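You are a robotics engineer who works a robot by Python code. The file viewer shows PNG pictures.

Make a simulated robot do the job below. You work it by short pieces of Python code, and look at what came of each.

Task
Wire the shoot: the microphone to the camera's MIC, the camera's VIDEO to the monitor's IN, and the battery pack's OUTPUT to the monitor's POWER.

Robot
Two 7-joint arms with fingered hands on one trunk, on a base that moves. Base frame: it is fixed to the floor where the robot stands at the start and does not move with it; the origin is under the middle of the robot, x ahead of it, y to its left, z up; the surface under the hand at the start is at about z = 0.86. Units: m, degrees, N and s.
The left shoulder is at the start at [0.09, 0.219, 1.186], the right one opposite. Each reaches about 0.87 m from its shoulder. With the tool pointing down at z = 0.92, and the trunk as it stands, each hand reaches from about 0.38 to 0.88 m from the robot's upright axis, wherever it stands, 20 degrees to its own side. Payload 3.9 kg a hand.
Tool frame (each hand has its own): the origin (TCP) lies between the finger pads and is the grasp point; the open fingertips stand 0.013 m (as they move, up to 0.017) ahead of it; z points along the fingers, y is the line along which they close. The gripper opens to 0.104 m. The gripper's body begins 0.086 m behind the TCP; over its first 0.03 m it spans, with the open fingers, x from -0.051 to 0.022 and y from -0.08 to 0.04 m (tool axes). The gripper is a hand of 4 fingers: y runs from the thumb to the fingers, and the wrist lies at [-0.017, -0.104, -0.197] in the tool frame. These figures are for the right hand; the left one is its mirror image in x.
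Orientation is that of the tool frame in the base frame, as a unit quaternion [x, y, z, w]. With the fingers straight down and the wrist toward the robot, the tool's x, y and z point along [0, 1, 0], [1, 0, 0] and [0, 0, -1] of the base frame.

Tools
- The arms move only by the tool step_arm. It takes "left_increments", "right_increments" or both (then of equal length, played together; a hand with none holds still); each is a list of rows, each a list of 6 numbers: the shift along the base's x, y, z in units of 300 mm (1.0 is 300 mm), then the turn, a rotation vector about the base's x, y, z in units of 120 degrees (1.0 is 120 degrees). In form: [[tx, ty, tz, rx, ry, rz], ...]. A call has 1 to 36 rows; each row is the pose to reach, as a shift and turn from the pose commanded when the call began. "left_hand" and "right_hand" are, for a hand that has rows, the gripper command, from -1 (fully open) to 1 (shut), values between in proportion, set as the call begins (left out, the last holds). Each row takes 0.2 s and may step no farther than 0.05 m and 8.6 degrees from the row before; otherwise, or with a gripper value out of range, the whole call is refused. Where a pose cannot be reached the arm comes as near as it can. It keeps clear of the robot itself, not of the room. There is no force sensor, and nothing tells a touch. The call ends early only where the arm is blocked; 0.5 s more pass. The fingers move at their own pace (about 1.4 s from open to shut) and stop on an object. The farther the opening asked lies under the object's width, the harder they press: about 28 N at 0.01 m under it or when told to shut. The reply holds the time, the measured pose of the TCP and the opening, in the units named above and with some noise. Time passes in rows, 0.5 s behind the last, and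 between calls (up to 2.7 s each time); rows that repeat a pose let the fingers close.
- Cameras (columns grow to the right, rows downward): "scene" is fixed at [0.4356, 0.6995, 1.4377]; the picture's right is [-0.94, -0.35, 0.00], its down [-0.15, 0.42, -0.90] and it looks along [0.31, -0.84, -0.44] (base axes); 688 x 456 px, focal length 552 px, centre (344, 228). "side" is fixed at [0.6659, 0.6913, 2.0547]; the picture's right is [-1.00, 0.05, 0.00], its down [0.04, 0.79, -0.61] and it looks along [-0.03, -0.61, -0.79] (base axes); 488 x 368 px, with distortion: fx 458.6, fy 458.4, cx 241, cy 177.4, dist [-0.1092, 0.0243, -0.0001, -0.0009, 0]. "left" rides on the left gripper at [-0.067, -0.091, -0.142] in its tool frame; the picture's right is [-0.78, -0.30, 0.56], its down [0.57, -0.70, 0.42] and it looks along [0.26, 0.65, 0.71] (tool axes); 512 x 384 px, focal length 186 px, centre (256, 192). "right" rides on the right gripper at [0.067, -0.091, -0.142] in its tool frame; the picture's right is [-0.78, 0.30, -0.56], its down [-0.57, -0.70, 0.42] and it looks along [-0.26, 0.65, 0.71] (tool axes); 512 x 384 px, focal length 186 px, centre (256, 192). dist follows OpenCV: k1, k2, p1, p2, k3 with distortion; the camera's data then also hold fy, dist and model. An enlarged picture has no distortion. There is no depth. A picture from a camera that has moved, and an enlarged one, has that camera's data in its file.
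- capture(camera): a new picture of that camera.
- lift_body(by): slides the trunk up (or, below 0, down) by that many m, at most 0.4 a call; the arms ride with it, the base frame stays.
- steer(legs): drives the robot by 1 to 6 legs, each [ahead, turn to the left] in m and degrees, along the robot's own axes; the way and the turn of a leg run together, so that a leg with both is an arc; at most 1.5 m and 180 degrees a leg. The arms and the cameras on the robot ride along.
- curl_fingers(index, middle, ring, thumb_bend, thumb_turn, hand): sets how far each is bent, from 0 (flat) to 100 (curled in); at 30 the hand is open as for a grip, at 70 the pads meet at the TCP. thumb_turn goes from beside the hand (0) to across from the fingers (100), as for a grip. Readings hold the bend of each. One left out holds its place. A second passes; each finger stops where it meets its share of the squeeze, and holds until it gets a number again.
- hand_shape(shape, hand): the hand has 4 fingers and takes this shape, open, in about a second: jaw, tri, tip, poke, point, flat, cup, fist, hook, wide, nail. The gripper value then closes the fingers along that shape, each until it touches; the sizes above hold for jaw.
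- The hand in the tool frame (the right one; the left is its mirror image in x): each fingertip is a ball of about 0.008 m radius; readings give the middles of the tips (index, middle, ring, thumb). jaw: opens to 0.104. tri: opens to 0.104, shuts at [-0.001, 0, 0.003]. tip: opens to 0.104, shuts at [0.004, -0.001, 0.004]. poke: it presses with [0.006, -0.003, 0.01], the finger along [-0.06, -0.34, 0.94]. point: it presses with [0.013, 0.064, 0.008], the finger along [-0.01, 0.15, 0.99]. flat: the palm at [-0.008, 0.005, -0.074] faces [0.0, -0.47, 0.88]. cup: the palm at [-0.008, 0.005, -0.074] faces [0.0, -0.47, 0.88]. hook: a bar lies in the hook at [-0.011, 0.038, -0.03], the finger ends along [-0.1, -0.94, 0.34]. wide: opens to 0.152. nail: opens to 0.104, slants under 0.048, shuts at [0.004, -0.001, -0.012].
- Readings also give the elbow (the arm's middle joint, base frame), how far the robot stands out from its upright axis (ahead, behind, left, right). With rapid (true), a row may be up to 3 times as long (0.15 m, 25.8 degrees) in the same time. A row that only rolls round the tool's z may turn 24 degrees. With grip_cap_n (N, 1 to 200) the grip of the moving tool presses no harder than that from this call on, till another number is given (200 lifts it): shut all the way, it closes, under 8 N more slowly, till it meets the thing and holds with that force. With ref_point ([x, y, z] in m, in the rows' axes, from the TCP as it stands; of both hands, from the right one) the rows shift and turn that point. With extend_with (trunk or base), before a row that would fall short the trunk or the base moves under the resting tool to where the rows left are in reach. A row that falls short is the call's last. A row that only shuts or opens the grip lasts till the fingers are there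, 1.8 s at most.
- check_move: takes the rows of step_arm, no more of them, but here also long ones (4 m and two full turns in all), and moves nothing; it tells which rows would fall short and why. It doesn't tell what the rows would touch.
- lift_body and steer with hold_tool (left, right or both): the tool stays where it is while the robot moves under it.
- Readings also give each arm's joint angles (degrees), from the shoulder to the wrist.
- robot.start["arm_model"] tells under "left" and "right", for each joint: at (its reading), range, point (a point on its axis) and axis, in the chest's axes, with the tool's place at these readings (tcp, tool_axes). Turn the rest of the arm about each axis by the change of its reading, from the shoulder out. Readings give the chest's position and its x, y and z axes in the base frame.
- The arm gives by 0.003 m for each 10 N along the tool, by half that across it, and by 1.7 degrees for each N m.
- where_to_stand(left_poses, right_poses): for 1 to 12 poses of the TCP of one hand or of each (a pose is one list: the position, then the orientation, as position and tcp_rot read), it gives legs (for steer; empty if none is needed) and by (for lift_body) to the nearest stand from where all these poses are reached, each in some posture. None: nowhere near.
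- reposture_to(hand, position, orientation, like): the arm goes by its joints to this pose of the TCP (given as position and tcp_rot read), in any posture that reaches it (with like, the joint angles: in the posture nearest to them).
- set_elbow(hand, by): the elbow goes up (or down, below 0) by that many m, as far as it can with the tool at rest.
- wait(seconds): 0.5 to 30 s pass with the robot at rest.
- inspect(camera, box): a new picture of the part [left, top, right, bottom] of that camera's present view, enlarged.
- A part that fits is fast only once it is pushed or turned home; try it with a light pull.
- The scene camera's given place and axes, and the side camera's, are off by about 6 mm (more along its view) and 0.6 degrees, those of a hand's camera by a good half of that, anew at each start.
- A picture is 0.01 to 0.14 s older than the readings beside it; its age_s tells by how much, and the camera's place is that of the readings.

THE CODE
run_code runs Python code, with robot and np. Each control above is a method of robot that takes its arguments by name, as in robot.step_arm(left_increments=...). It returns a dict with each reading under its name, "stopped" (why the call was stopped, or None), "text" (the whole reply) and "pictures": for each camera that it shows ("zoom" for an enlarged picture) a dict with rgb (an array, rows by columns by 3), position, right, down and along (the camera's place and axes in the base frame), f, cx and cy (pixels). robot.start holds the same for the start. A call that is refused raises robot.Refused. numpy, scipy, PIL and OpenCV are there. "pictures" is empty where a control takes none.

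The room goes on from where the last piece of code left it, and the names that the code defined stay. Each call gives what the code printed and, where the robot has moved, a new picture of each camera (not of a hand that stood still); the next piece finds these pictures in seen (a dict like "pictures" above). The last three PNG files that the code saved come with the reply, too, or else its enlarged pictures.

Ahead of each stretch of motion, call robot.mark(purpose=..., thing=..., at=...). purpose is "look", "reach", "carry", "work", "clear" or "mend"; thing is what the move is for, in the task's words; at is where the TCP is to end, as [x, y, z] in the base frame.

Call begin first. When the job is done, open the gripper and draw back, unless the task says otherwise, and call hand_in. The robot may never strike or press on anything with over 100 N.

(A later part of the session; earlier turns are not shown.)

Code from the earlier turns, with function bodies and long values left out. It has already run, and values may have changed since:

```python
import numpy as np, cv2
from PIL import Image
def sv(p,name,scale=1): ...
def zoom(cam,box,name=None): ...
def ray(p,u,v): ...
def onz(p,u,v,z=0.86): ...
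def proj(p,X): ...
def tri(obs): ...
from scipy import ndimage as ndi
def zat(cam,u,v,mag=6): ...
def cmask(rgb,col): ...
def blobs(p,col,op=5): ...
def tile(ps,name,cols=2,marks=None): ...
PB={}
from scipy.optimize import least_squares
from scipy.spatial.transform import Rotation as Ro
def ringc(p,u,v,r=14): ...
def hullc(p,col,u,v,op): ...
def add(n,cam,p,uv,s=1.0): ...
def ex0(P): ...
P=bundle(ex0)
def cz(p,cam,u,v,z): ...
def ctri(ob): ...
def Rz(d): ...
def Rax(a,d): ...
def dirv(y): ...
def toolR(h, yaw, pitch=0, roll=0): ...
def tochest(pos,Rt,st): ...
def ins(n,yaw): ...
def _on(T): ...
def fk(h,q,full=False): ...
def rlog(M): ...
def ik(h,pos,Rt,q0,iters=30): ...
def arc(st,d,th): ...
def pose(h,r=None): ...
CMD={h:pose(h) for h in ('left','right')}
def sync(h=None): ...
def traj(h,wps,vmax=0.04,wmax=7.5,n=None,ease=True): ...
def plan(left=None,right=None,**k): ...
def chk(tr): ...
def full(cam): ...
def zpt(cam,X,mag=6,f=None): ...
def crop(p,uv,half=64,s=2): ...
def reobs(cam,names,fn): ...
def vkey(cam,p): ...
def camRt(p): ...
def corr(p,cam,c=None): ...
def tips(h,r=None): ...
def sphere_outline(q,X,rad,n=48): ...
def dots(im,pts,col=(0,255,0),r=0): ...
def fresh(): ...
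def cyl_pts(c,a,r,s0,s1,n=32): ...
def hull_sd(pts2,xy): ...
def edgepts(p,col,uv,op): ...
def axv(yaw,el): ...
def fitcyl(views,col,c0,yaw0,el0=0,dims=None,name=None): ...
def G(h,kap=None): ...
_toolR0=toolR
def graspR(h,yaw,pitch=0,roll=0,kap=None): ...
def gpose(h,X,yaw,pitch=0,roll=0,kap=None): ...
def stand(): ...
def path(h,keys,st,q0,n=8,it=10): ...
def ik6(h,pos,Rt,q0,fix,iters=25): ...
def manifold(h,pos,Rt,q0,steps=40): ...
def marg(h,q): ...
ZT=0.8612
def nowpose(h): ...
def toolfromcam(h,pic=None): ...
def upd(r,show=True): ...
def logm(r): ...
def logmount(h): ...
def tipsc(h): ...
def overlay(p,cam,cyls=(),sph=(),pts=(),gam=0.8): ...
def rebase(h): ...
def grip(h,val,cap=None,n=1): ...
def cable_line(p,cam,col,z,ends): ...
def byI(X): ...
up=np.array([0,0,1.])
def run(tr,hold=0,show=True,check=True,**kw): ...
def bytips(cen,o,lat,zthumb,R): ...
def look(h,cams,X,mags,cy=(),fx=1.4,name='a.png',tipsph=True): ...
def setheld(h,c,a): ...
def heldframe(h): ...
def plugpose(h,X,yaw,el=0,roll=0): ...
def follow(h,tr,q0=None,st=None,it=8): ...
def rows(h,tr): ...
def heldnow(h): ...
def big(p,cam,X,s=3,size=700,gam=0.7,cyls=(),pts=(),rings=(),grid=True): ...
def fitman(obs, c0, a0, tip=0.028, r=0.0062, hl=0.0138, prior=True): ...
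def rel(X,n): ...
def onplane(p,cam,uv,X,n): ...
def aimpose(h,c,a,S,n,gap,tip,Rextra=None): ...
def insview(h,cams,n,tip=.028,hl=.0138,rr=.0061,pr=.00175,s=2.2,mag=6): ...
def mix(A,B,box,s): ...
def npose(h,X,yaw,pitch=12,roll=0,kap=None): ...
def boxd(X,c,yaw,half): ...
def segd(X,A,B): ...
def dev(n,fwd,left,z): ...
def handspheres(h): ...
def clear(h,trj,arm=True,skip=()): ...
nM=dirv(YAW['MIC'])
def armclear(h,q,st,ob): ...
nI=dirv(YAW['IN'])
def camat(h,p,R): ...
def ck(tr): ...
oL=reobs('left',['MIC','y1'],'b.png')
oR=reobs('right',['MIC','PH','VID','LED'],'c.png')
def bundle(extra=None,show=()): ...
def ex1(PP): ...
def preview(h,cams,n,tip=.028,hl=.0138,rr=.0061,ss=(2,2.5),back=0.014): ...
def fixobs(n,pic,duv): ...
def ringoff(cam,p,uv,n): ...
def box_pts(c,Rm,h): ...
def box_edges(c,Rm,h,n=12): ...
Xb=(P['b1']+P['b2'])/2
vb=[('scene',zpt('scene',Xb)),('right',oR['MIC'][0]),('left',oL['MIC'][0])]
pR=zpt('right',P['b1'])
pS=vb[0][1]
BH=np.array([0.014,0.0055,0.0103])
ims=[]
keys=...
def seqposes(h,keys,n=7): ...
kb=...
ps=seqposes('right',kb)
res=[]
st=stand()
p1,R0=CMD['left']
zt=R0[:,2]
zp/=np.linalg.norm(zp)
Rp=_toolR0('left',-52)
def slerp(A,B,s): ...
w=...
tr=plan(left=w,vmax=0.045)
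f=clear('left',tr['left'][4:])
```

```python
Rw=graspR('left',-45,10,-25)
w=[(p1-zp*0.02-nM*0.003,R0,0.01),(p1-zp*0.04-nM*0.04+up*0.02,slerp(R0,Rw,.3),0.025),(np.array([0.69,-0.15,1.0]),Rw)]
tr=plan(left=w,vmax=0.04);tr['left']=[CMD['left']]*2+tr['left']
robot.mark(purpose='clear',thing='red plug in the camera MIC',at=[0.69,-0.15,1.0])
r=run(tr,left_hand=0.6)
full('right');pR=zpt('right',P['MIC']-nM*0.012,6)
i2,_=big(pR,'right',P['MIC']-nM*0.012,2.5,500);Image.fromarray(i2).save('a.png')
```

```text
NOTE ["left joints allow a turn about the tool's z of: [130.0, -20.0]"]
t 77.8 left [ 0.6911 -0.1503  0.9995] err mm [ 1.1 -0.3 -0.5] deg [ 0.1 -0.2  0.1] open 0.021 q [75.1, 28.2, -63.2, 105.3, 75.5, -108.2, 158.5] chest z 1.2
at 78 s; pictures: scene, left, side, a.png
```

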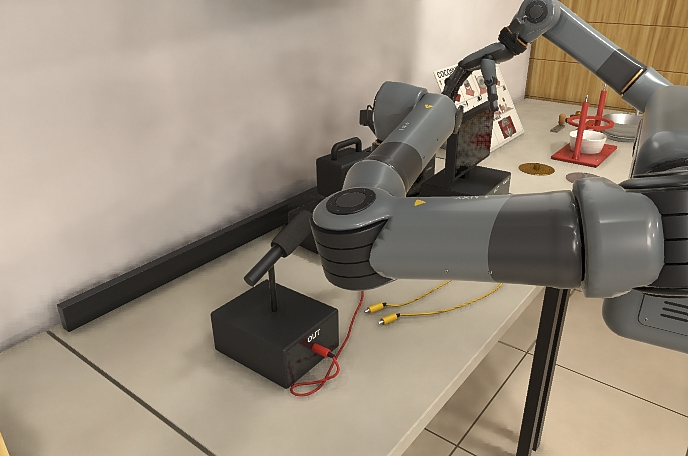

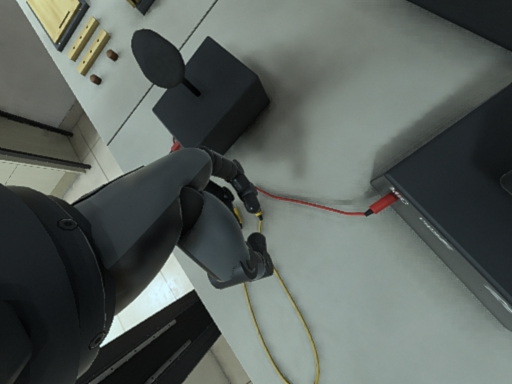

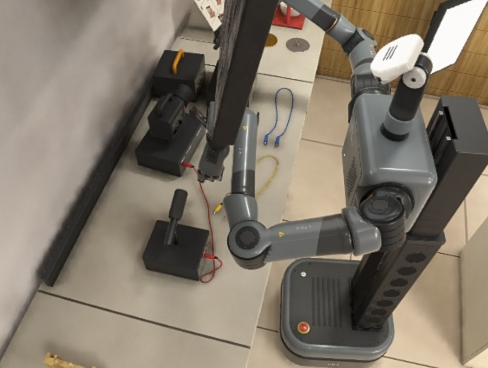

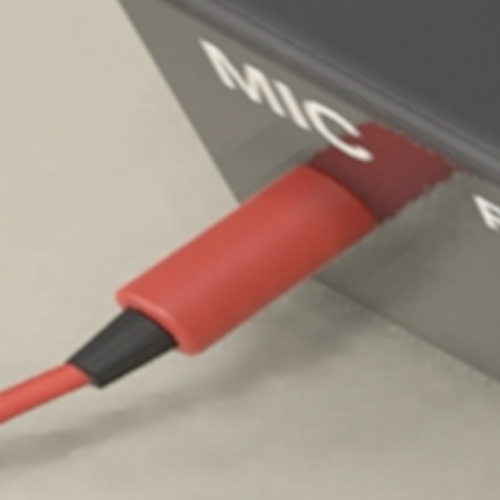

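```python
robot.mark(purpose='reach',thing='blue video cable',at=[0.47,-0.36,0.93])
r=upd(robot.steer(legs=[[-0.06,-16]]))
if not r['stopped']:
    r=upd(robot.hand_shape(shape='nail',hand='right'));print(r['right_fingertips'],r['chest axes'])
    rebase('left');rebase('right')
```

```text
t 79.2 stopped None base [0.151, 0.0007, -23.5] chest [0.1524, 0.0019, 1.2001]
left [0.578, -0.2634, 0.9991] [0.356, 0.905, -0.221, -0.067] open 0.021 q [75.1, 28.1, -63.1, 105.0, 75.6, -108.2, 158.4]
right [0.3977, -0.6032, 1.1432] [0.88, 0.456, 0.12, -0.067] open 0.1036 q [-11.4, 76.1, 41.7, 97.2, -92.3, 82.9, -166.6]
t 80.1 stopped None base [0.151, 0.0006, -23.4] chest [0.1523, 0.0025, 1.1997]
left [0.5765, -0.2626, 1.0001] [0.356, 0.906, -0.222, -0.066] open 0.021 q [75.1, 28.1, -63.1, 105.0, 75.6, -108.2, 158.4]
right [0.3976, -0.6037, 1.1441] [0.879, 0.456, 0.12, -0.067] open 0.0985 q [-11.4, 76.1, 41.8, 97.2, -92.3, 82.9, -166.6]
[[0.0123, 0.0583, 0.0035], [-0.011, -0.0036, -0.0416], [-0.0303, -0.0066, -0.0487], [0.0003, -0.0606, 0.0002]] [[0.9175, -0.3978, 0.0], [0.3978, 0.9175, 0.0003], [-0.0001, -0.0002, 1.0]]
at 80 s; pictures: scene, right, left, side
```

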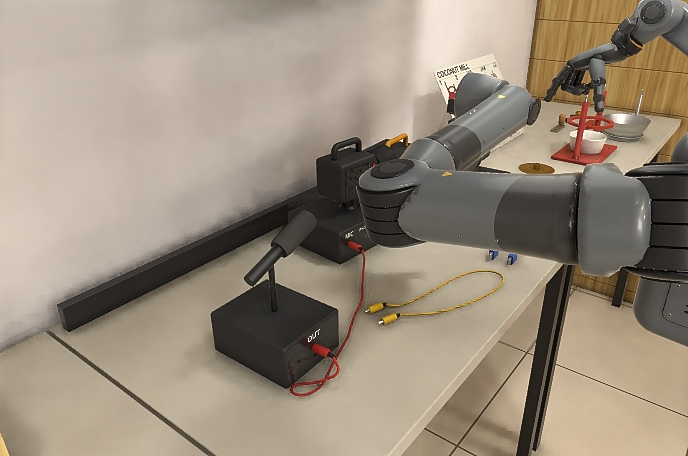

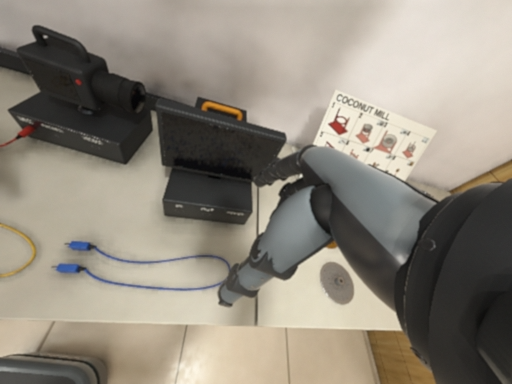

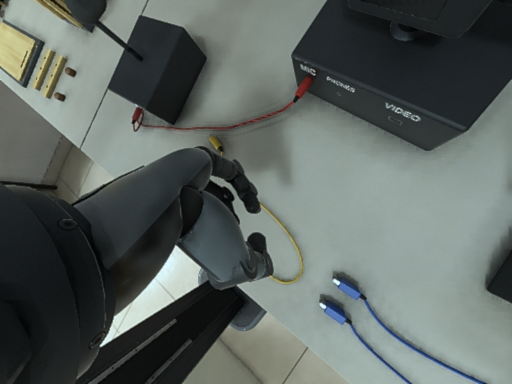

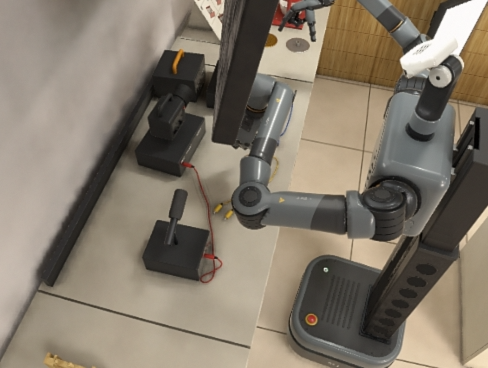

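```python
def sockviews(cam,names,fn,s=3):
    full(cam);out={};ims=[]
    for n in names:
        p=zpt(cam,P[n]);uv=proj(corr(p,cam),P[n]);out[n]=(p,uv,s)
        im=cv2.warpAffine(np.asarray(p['rgb']).astype(np.uint8),np.array([[s,0,180-uv[0]*s],[0,s,150-uv[1]*s]],float),(360,300),flags=cv2.INTER_CUBIC)
        cv2.drawMarker(im,(180,150),(0,255,0),cv2.MARKER_CROSS,7,1);ims.append(im)
    return out,ims
sR,i1=sockviews('right',['IN','MOUT','POW','VID','PH'],None);sL,i2=sockviews('left',['VID','PH'],None,2)
tile(i1+i2,'b.png',4)
full('scene');Xb=(P['b1']+P['b2'])/2
VB=[('scene',zpt('scene',Xb)),('left',zpt('left',Xb,5)),('right',zpt('right',Xb)),('right',PB['b','right'][0])]
ims=[];FB=[]
for (cam,p),s in zip(VB,(5,2.6,3.6,5)):
    im,f=big(p,cam,P['b2']+dirv(77)*0.004,s,480);ims.append(im);FB.append(f)
tile(ims,'a.png',4)
```

```text
at 80 s; pictures: b.png, a.png
```

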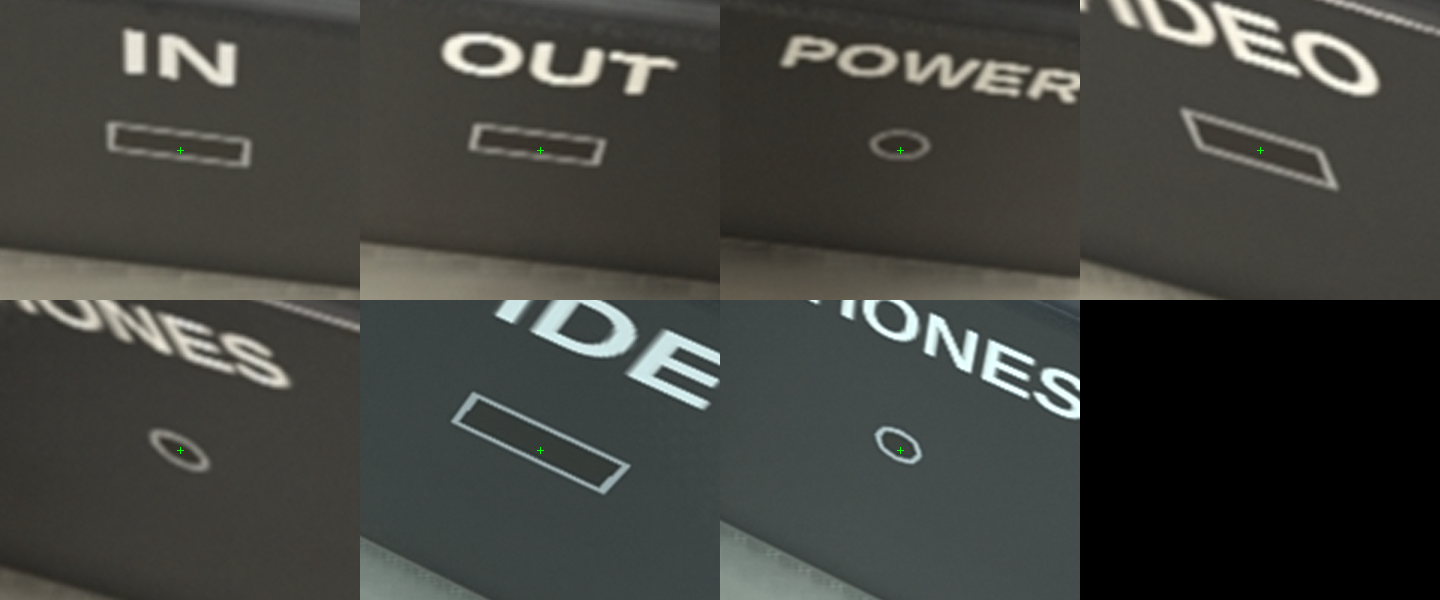

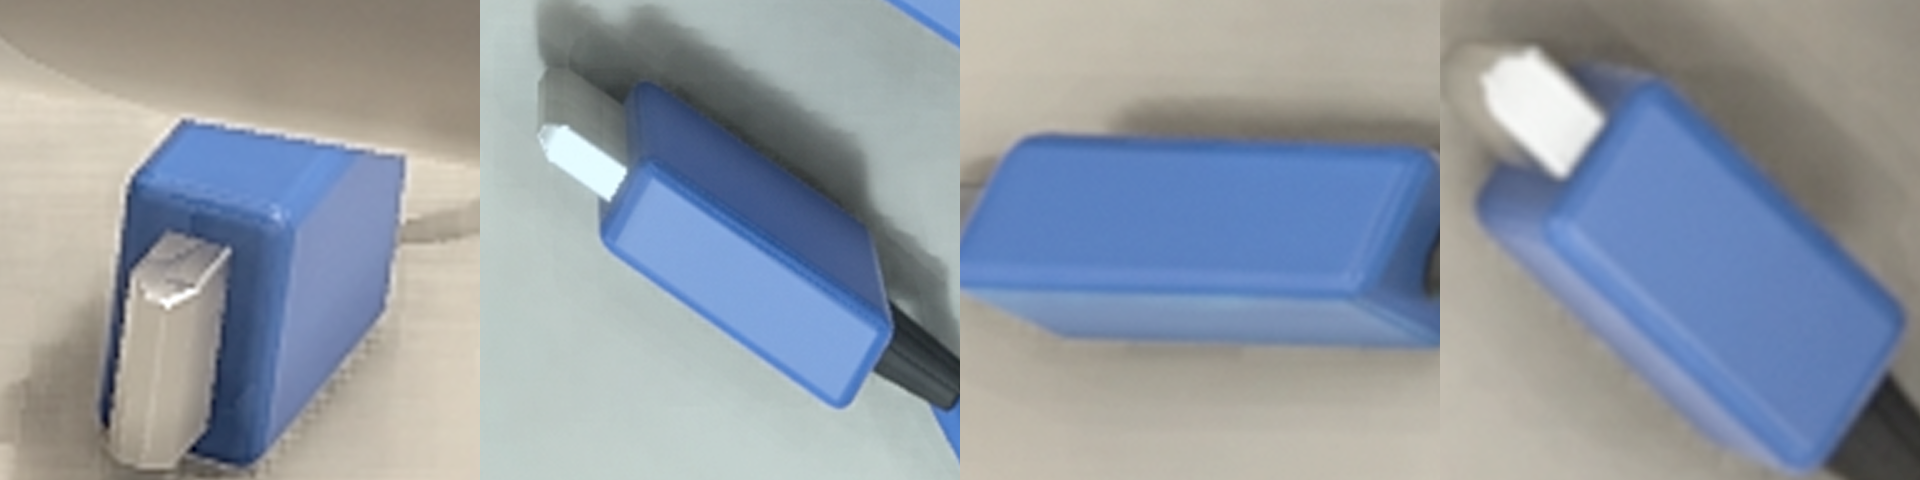

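```python
for cam,d,n,xy in [('right',sR,'IN',(179,145)),('right',sR,'MOUT',(177.5,145)),('right',sR,'POW',(180,145.5)),('right',sR,'VID',(180,150)),('right',sR,'PH',(180,451-300)),('left',sL,'VID',(181,143.5)),('left',sL,'PH',(178.5,145.5))]:
    p,uv,s=d[n];add(n,cam,p,uv+(np.array(xy)-[180,150])/s)
bundle(ex1,['VID','IN','POW','BOUT','b1','b2'])
for n,m in (('MIC','VID'),('IN','POW'),('BOUT','CHG')):
    d=P[n]-P[m];print(n,np.degrees(np.arctan2(d[1],d[0]))-90)
def fib(n=60):
    i=np.arange(n)+.5;ph=np.arccos(1-2*i/n);th=np.pi*(1+5**.5)*i
    return np.stack([np.cos(th)*np.sin(ph),np.sin(th)*np.sin(ph),np.cos(ph)],1)
_F=np.r_[fib(120),np.eye(3),-np.eye(3)]
def rbox(c,Rm,h,r=.0015):
    return c+(box_pts(np.zeros(3),np.eye(3),np.array(h)-r)[:,None]+r*_F[None]).reshape(-1,3)@Rm.T
def bluepts(p,q,c,rad):
    m=cmask(p['rgb'],'b');hsv=cv2.cvtColor(np.asarray(p['rgb']).astype(np.uint8),cv2.COLOR_RGB2HSV).astype(int)
    m=((hsv[...,0]>100)&(hsv[...,0]<128)&(hsv[...,1]>60)&(hsv[...,2]>50)).astype(np.uint8)
    k=int(q['f']/((c-q['position'])@q['along'])*0.001*1.2)|1
    m=cv2.morphologyEx(m,cv2.MORPH_OPEN,np.ones((max(k,3),)*2,np.uint8))
    lab,n=ndi.label(m);uv=proj(q,c);ys,xs=np.nonzero(m);i=np.argmin((xs-uv[0])**2+(ys-uv[1])**2)
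    return max(cv2.findContours((lab==lab[ys[i],xs[i]]).astype(np.uint8),cv2.RETR_EXTERNAL,cv2.CHAIN_APPROX_NONE)[0],key=len)[::2,0,:].astype(float)
def RB(yaw,el,roll): a=axv(yaw,el);l=dirv(yaw+90);return Rax(a,roll)@np.stack([a,l,np.cross(a,l)],1)  # forward, wide(left), thin(up)
def fitbox(views,c0,ang0,dims=None,fixz=None):
    V=[(corr(p,cam),p) for cam,p in views];V=[(q,bluepts(p,q,c0,.02)) for q,p in V]
    def un(x): return c0+x[:3]*1e-3,RB(*x[3:6]),(np.array(dims) if dims is not None else x[6:9]*1e-3)
    def res(x):
        c,Rm,h=un(x);pts=rbox(c,Rm,h)
        r=np.concatenate([(hull_sd(proj(q,pts),e)+0.5)/(q['f']/((c-q['position'])@q['along'])/1000)*4 for q,e in V])
        return r
    x=np.r_[.01,.01,.01,np.array(ang0)+.01,[13.5,10,5.5] if dims is None else []]
    for fs in (4,1.5,0.8): x=least_squares(res,x,loss='cauchy',f_scale=fs,max_nfev=25).x
    c,Rm,h=un(x);print(c,'ang',x[3:6].round(1),'half',(h*1e3).round(2),'med',np.median(np.abs(res(x))).round(2)/4)
    return c,Rm,h
B2=fitbox(VB[1:],P['b2'],[77,0,90]);B1=fitbox(VB[1:],P['b1'],[77,0,90])
for nm,(i,xy),(j,xy2) in [('tip top',(0,(167,303)),(1,(62,133))),('tip bot',(0,(158,468)),(1,(66,72)))]:
    X,e=ctri([(VB[i][1],VB[i][0],*FB[i](*xy)),(VB[j][1],VB[j][0],*FB[j](*xy2))]);print(nm,(B2[1].T@(X-B2[0])*1e3).round(1),e)
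```

```text
{'left': ([-2.8, -0.3, -0.9], [-0.06, 0.19, -0.09]), 'right': ([0.1, 1.9, -1.6], [-0.18, -0.28, -0.2])}
VID [ 0.7397 -0.3727  0.8991] moved [0.2 0.1 0. ] sd [0.8 0.8 1.1]
IN [ 0.5518 -0.544   0.8992] moved [0.3 0.2 0.2] sd [0.9 1.  1.2]
POW [ 0.5208 -0.6647  0.8991] moved [0.4 0.1 0.1] sd [1.1 1.3 1.4]
BOUT [ 0.744  -0.6203  0.8973] moved [0.3 0.3 0.2] sd [1.5 3.4 2.1]
b1 [ 0.5098 -0.3726  0.8715] moved [ 0.2 -0.  -0. ] sd [0.9 0.9 1.7]
b2 [ 0.4713 -0.3633  0.8715] moved [ 0.2 -0.  -0. ] sd [0.8 0.9 1.7]
rms 0.4068807936760517 []
MIC -23.1441013786189
IN -14.378907964084718
BOUT -14.26580106485278
[ 0.4717 -0.3615  0.8694] ang [76.2 -0.9 89.9] half [13.94 10.95  5.73] med 0.15
[ 0.5105 -0.371   0.8694] ang [75.5 -0.  89.1] half [13.8  10.81  5.75] med 0.15
tip top [22.3  7.2 -0.7] [0.0007609069058285875, 0.0007609069058284555]
tip bot [22.2 -6.3 -0.8] [0.0015902926519875404, 0.00159029265198751]
at 80 s; pictures: none, as the robot has not moved
```

```python
ZT=0.8608
cb1=np.array([0.5102,-0.3718,ZT]);cb2=np.array([0.4715,-0.3624,ZT]);ab=dirv(76);ob=dirv(-14)
Rt=graspR('right',76,12,0)
TIo=np.array([0.0105,0.032,0.004])
gap=(cb1+cb2)/2
wr=[(np.array([0.43,-0.50,1.07]),slerp(CMD['right'][1],Rt,.5)),(gap+up*0.055-Rt@TIo,Rt)]
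wl=[(np.array([0.635,-0.06,1.02]),graspR('left',-45,5,-25)),(np.array([0.655,0.2,1.01]),graspR('left',-42,0,-20)),(np.array([0.70,0.46,0.98]),graspR('left',-50,0,-10))]
tr=plan(left=wl,right=wr,vmax=0.046)
print(len(tr['left']),ck(tr));f=clear('left',tr['left']);print(np.round(f[-1][0]));f=clear('right',tr['right']);print(np.round(f[-1][0]))
print(min(np.linalg.norm((a[0]+handspheres('left')[0]@a[1].T)[:,None]-(b[0]+handspheres('right')[0]@b[1].T)[None],axis=-1).min() for a,b in zip(tr['left'],tr['right'])))
```

```text
18 ['every row is in reach']
{} min joint margin 2
[ 66. 134. -97. 122.  72. -59.  91.]
{} min joint margin 7
[   2.   87.  -13.  133. -123.   56. -117.]
0.3659004699599406
at 80 s; pictures: scene, side
```

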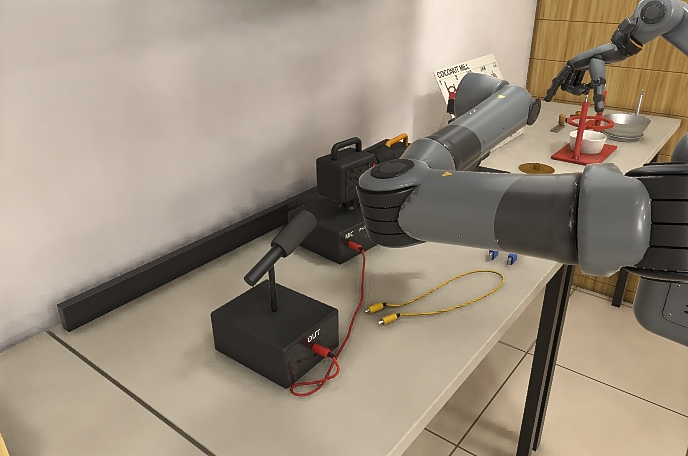

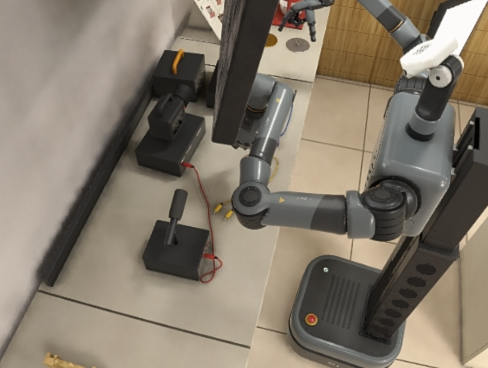

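```python
robot.mark(purpose='reach',thing='blue video cable',at=list(map(float,wr[-1][0])))
r=run(tr,right_hand=-0.05);print(r['right_fingertips'],r['left_elbow'],r['right_elbow'])
T=tipsc('right');print((T[0]-gap)@ob,(T[0]-gap)@ab,T[0][2]-ZT)
V=look('right',['right','scene'],gap+up*0.03,[3,6],fx=1.2)
```

```text
NOTE ["left joints allow a turn about the tool's z of: [220.0, -110.0]", "right joints allow a turn about the tool's z of: [320.0, -30.0]"]
t 84.2 left [0.7012 0.4601 0.9785] err mm [ 1.2  0.1 -1.5] deg [ 0.   0.1 -0.3] open 0.021 q [50.3, 133.9, -85.0, 121.6, 75.9, -53.8, 92.0] chest z 1.1999
t 84.2 right [ 0.459  -0.3604  0.9194] err mm [ 1.3  0.7 -0. ] deg [ 0.2 -0.1  0.2] open 0.0547 q [-5.9, 70.9, -2.2, 132.3, -127.0, 65.7, -128.4] chest z 1.1999
[[0.0101, 0.0344, -0.0068], [-0.0108, -0.003, -0.0465], [-0.0295, -0.0074, -0.0544], [0.0004, -0.0358, -0.0087]] [0.3421, 0.4214, 1.3497] [0.0279, -0.4837, 1.1015]
0.004059602463613197 -0.0024902918959604945 0.06575133949505152
at 84 s; pictures: scene, right, left, side, a.png
```

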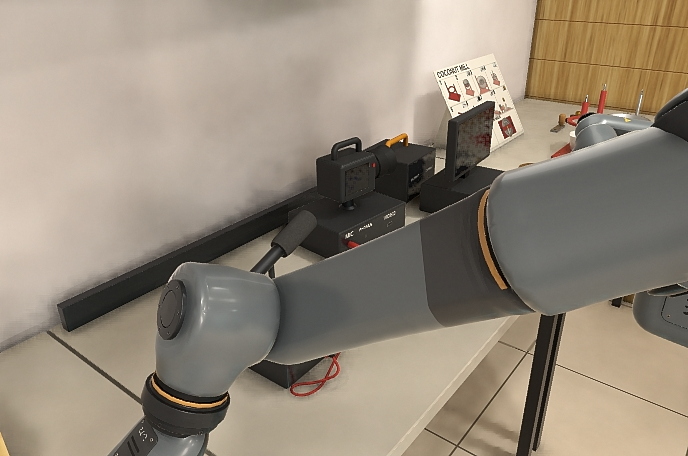

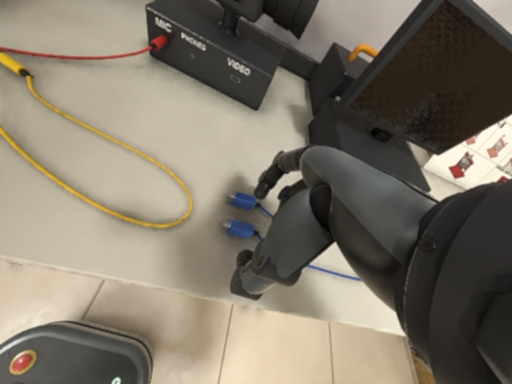

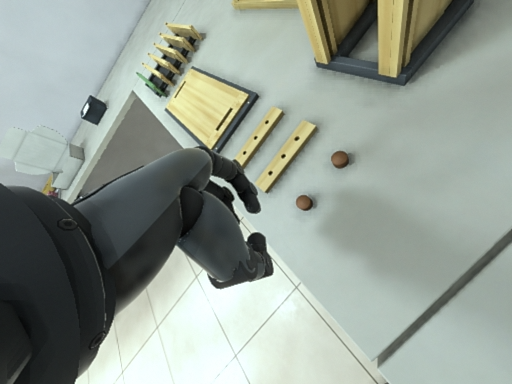

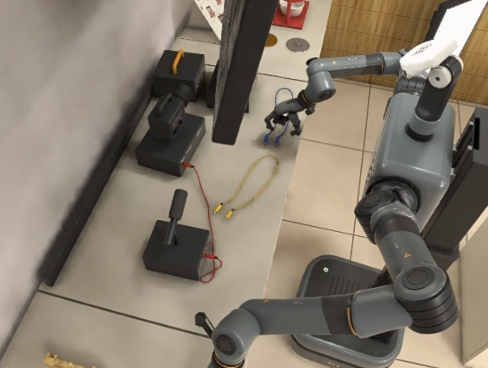

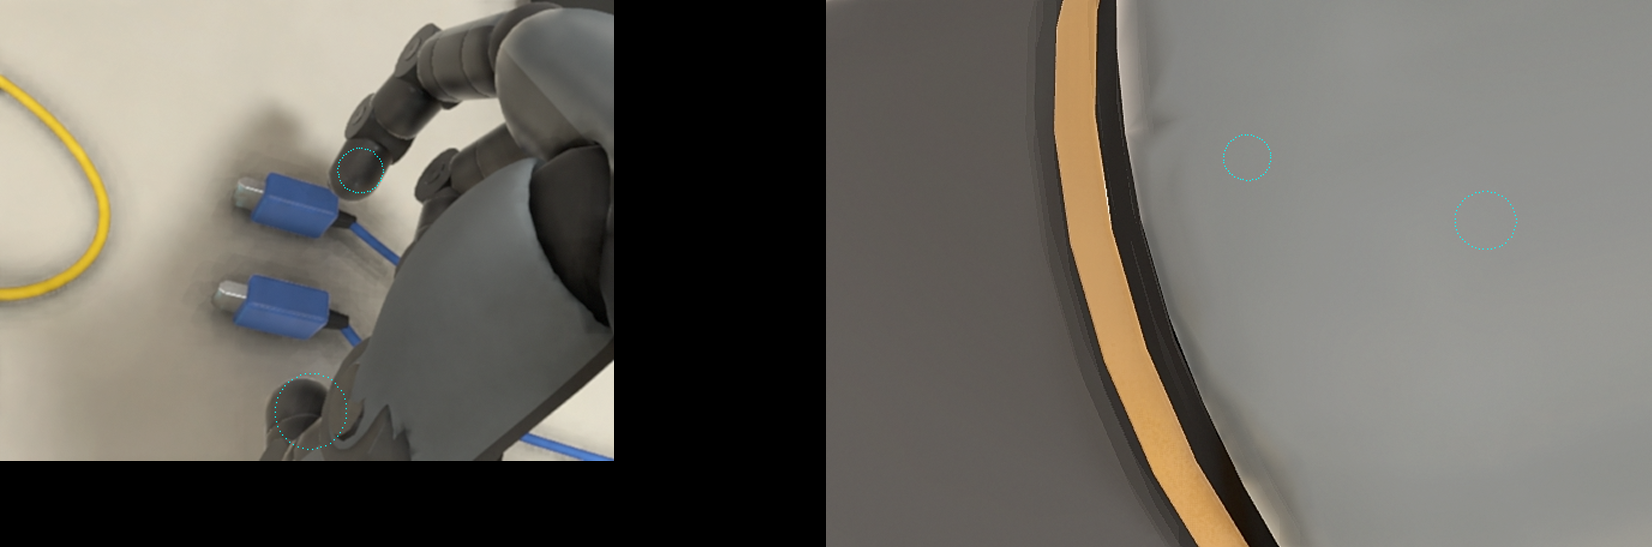

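```python
robot.mark(purpose='look',thing='left elbow out of the view of the sockets',at=list(map(float,CMD['left'][0])))
r=upd(robot.set_elbow(hand='left',by=-0.28),False);print(r['stopped'],r['left_elbow'],r['left_joint angles'])
rebase('right');rebase('left')
TI=np.array([0.0101,0.0340,-0.0066]);TT=np.array([0.0004,-0.0356,-0.0085])
def bI(lat,z,c=cb2): return (c+ob*lat+up*z-ab*0.001-Rt@TI,Rt)
def bT(lat,z,c=cb1): return (c+ob*lat+up*z-ab*0.001-Rt@TT,Rt)
w=[bI(0.0165,0.035)+(0.02,),bI(0.0155,0.0185)+(0.01,),bI(0.006,0.0185)+(0.006,),bI(-0.005,0.0185)+(0.006,),bI(-0.001,0.036)+(0.012,),bT(-0.018,0.038)+(0.03,)]
robot.mark(purpose='work',thing='blue plugs, tipped flat to match the sockets',at=list(map(float,w[-1][0])))
r=run(plan(right=w));print(r['right_fingertips'])
V=look('right',['right','scene'],gap+up*0.01,[3,6],fx=1.2)
```

```text
None [0.3045, 0.4479, 1.1888] [126.0, 146.6, -136.7, 118.1, 52.4, -83.2, 78.3]
NOTE ["right joints allow a turn about the tool's z of: [320.0, -20.0]"]
t 89.7 right [ 0.5219 -0.3845  0.8866] err mm [-1.8 -0.  -1.8] deg [-0.   0.2  0.1] open 0.0547 q [8.7, 62.0, -15.0, 117.9, -131.8, 66.1, -133.6] chest z 1.2009
[[0.0101, 0.0344, -0.0068], [-0.0108, -0.003, -0.0465], [-0.0295, -0.0074, -0.0544], [0.0004, -0.0358, -0.0087]]
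at 90 s; pictures: scene, right, side, a.png
```

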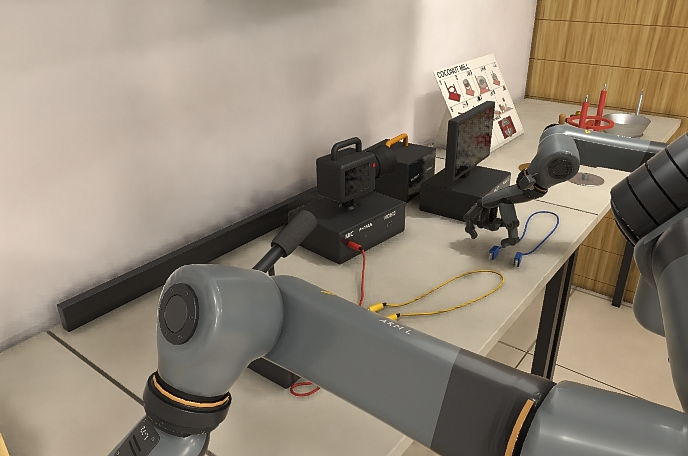

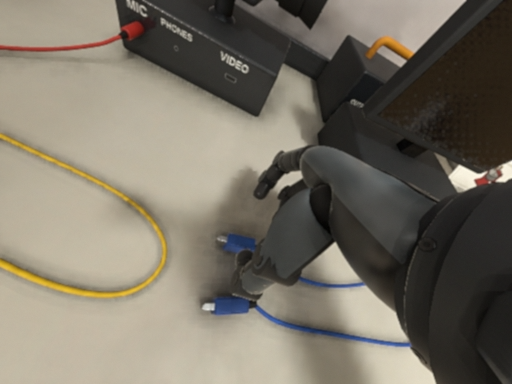

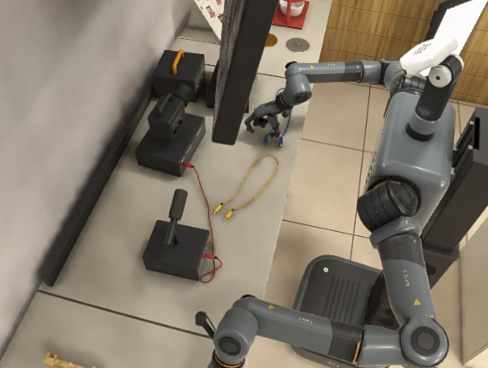

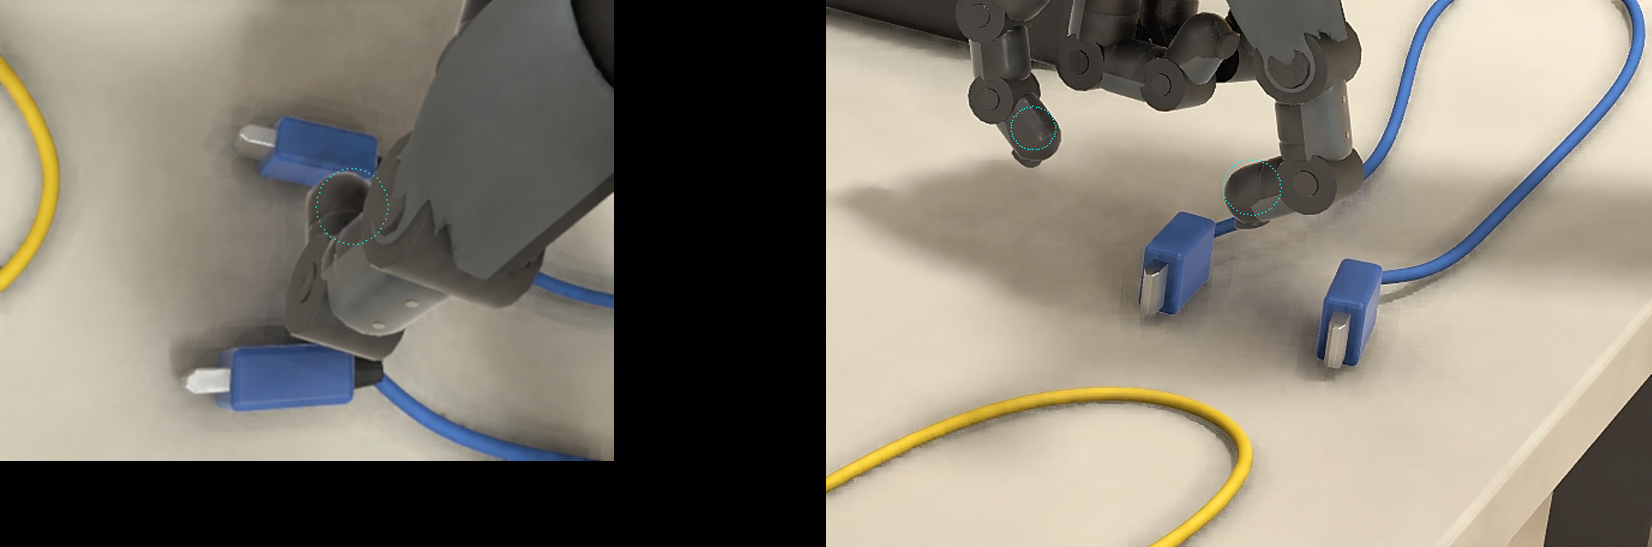

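```python
rebase('right')
w=[bT(-0.0165,0.0205)+(0.01,),bT(-0.013,0.0200)+(0.004,),bT(-0.008,0.0238)+(0.005,),bT(-0.002,0.0268)+(0.005,),bT(0.005,0.028)+(0.006,),bT(0.012,0.0265)+(0.006,)]
r=run(plan(right=w,ease=False));print(r['right_fingertips'])
V=look('right',['right','scene'],gap+up*0.01+ob*0.02,[3,6],fx=1.2)
```

```text
NOTE ["right joints allow a turn about the tool's z of: [320.0, -20.0]"]
t 91.6 right [ 0.5516 -0.3916  0.8774] err mm [-1.2  0.1  0.5] deg [-0.2 -0.1 -0.4] open 0.0547 q [13.6, 57.8, -18.2, 111.9, -134.1, 65.9, -135.2] chest z 1.1999
[[0.0101, 0.0344, -0.0068], [-0.0108, -0.003, -0.0465], [-0.0295, -0.0074, -0.0544], [0.0004, -0.0358, -0.0087]]
at 92 s; pictures: scene, right, side, a.png
```

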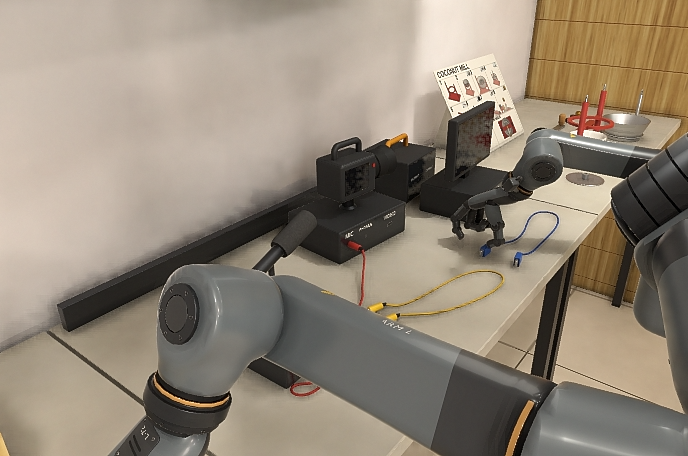

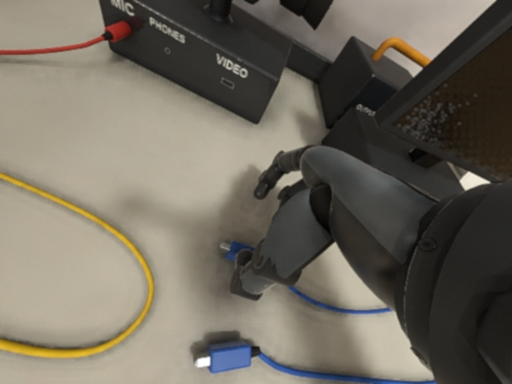

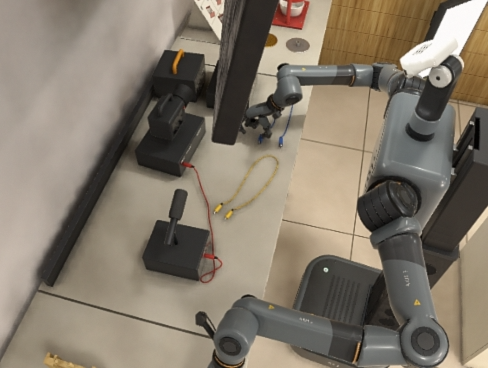

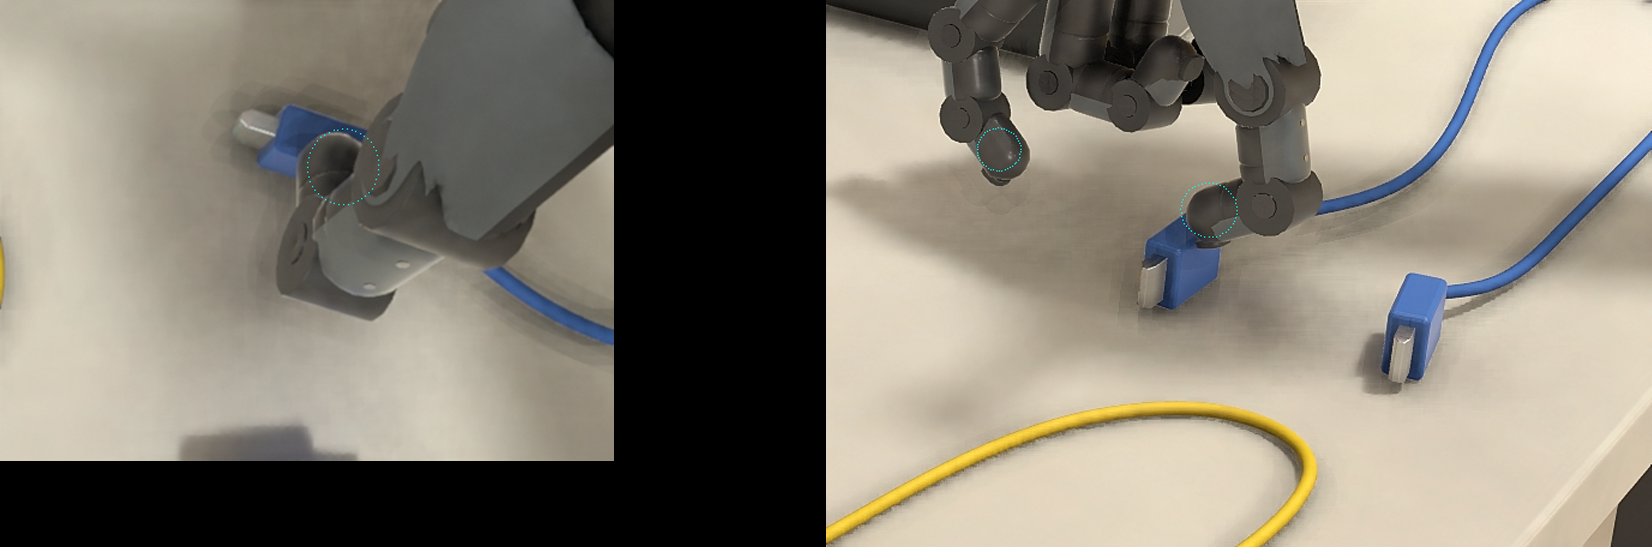

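```python
p1,R0=CMD['right']
robot.mark(purpose='mend',thing='blue plug for the camera VIDEO',at=list(map(float,p1+up*0.04-ob*0.02)))
r=run(plan(right=[(p1-ob*0.004+up*0.008,R0,0.008),(p1-ob*0.025+up*0.04,R0,0.02)]))
r=upd(robot.curl_fingers(index=45,thumb_bend=78,hand='right'),False);print(r['stopped'],r['right_fingertips'],r['right_bend'],r['right_shape'],r['right_opening'])
full('right');full('scene');full('side')
Xb1=cb1+ob*0.022+up*0.011;Xb2=cb2-ob*0.014+up*0.011
v1=[(c,zpt(c,Xb1)) for c in ('scene','side','right')];v2=[(c,zpt(c,Xb2)) for c in ('scene','side','right')]
BH=np.array([.0139,.0109,.0057])
T=tipsc('right')
V=look('right',['right','scene'],T[[0,3]].mean(0)-up*0.01,[3,6],fx=1.3)
```

```text
NOTE ["right joints allow a turn about the tool's z of: [320.0, -30.0]"]
t 92.9 right [ 0.5271 -0.3862  0.9164] err mm [-1.4 -0.5 -0.5] deg [-0.2 -0.3 -0.4] open 0.0551 q [10.9, 62.3, -12.5, 119.0, -129.9, 69.8, -133.2] chest z 1.1994
None [[0.0105, 0.0313, 0.0002], [-0.0108, -0.003, -0.0465], [-0.0295, -0.0074, -0.0544], [0.0082, 0.0118, -0.013]] [54.0, 93.0, 95.0, 78.0, 100.0] fingers 0.0088
at 94 s; pictures: scene, right, side, a.png
```

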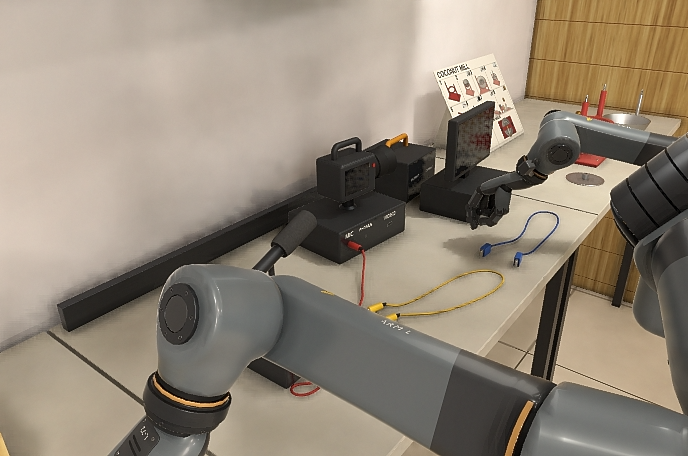

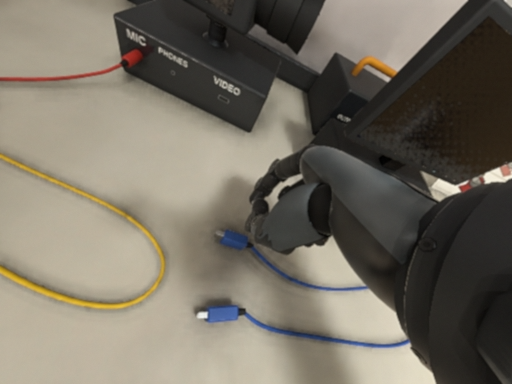

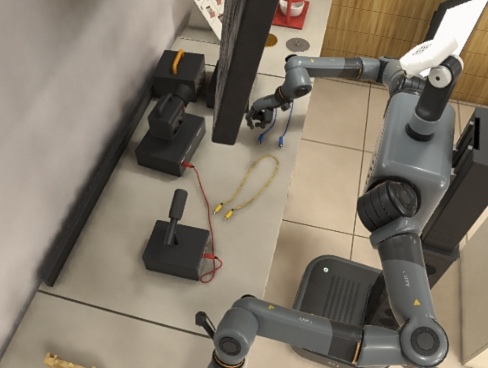

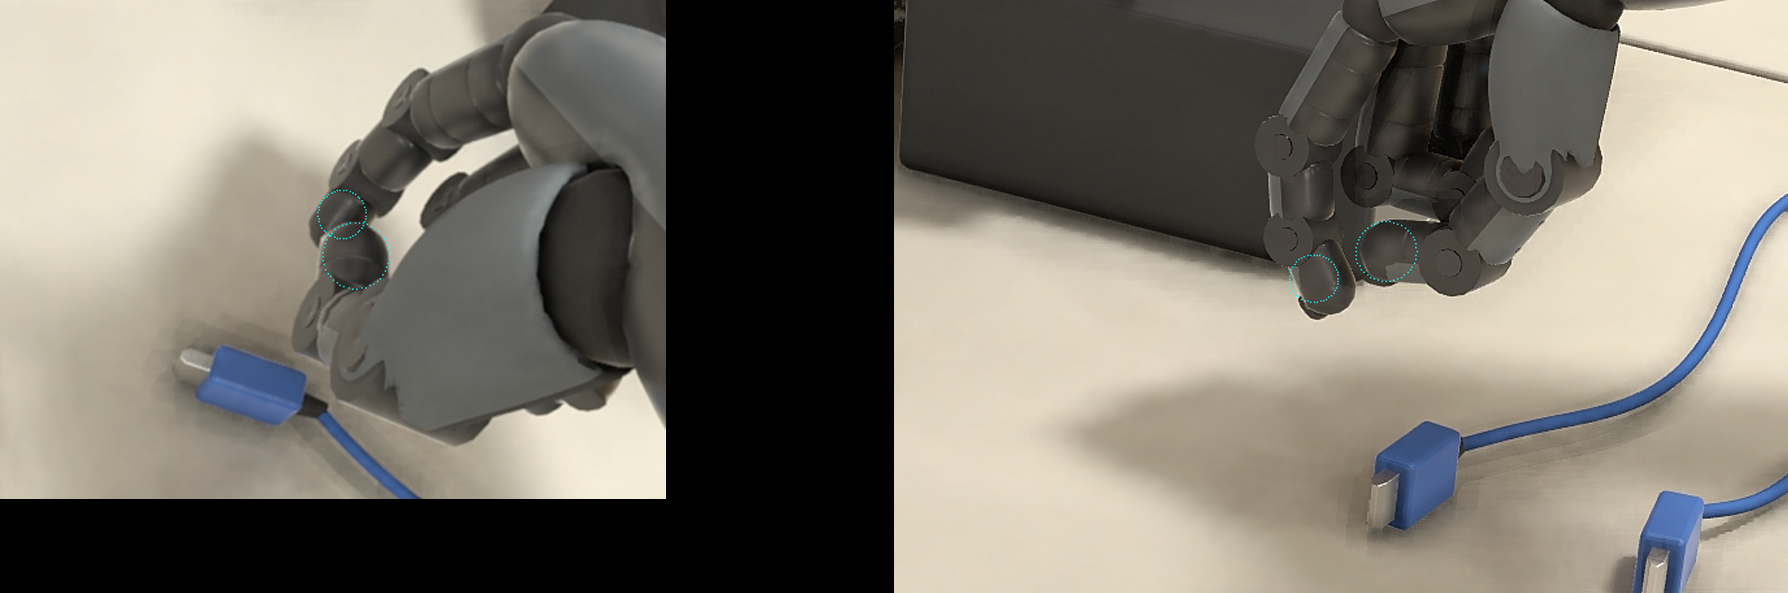

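```python
r=upd(robot.curl_fingers(index=44,thumb_bend=73,hand='right'),False);print(r['stopped'],r['right_fingertips'],r['right_bend'],r['right_shape'],r['right_opening'])
full('right');full('scene');full('side')
v1=[(c,zpt(c,Xb1)) for c in ('scene','side','right')];v2=[(c,zpt(c,Xb2)) for c in ('scene','side','right')]
B1=fitbox(v1,Xb1,[68,0,90],BH);B2=fitbox(v2,Xb2,[88,0,90],BH)
T=tipsc('right')
V=look('right',['right','scene'],T[[0,3]].mean(0)-up*0.01,[3,6],fx=1.3)
```

```text
None [[0.0112, 0.0413, 0.0048], [-0.0108, -0.003, -0.0465], [-0.0295, -0.0074, -0.0544], [0.0055, -0.0028, 0.0004]] [44.0, 93.0, 95.0, 74.0, 100.0] fingers 0.0294
[ 0.5292 -0.3764  0.8694] ang [67.2 -2.1 88.9] half [13.9 10.9  5.7] med 0.295
[ 0.4607 -0.36    0.867 ] ang [ 84.2 -15.7  88.6] half [13.9 10.9  5.7] med 3.08
at 95 s; pictures: scene, right, side, a.png
```

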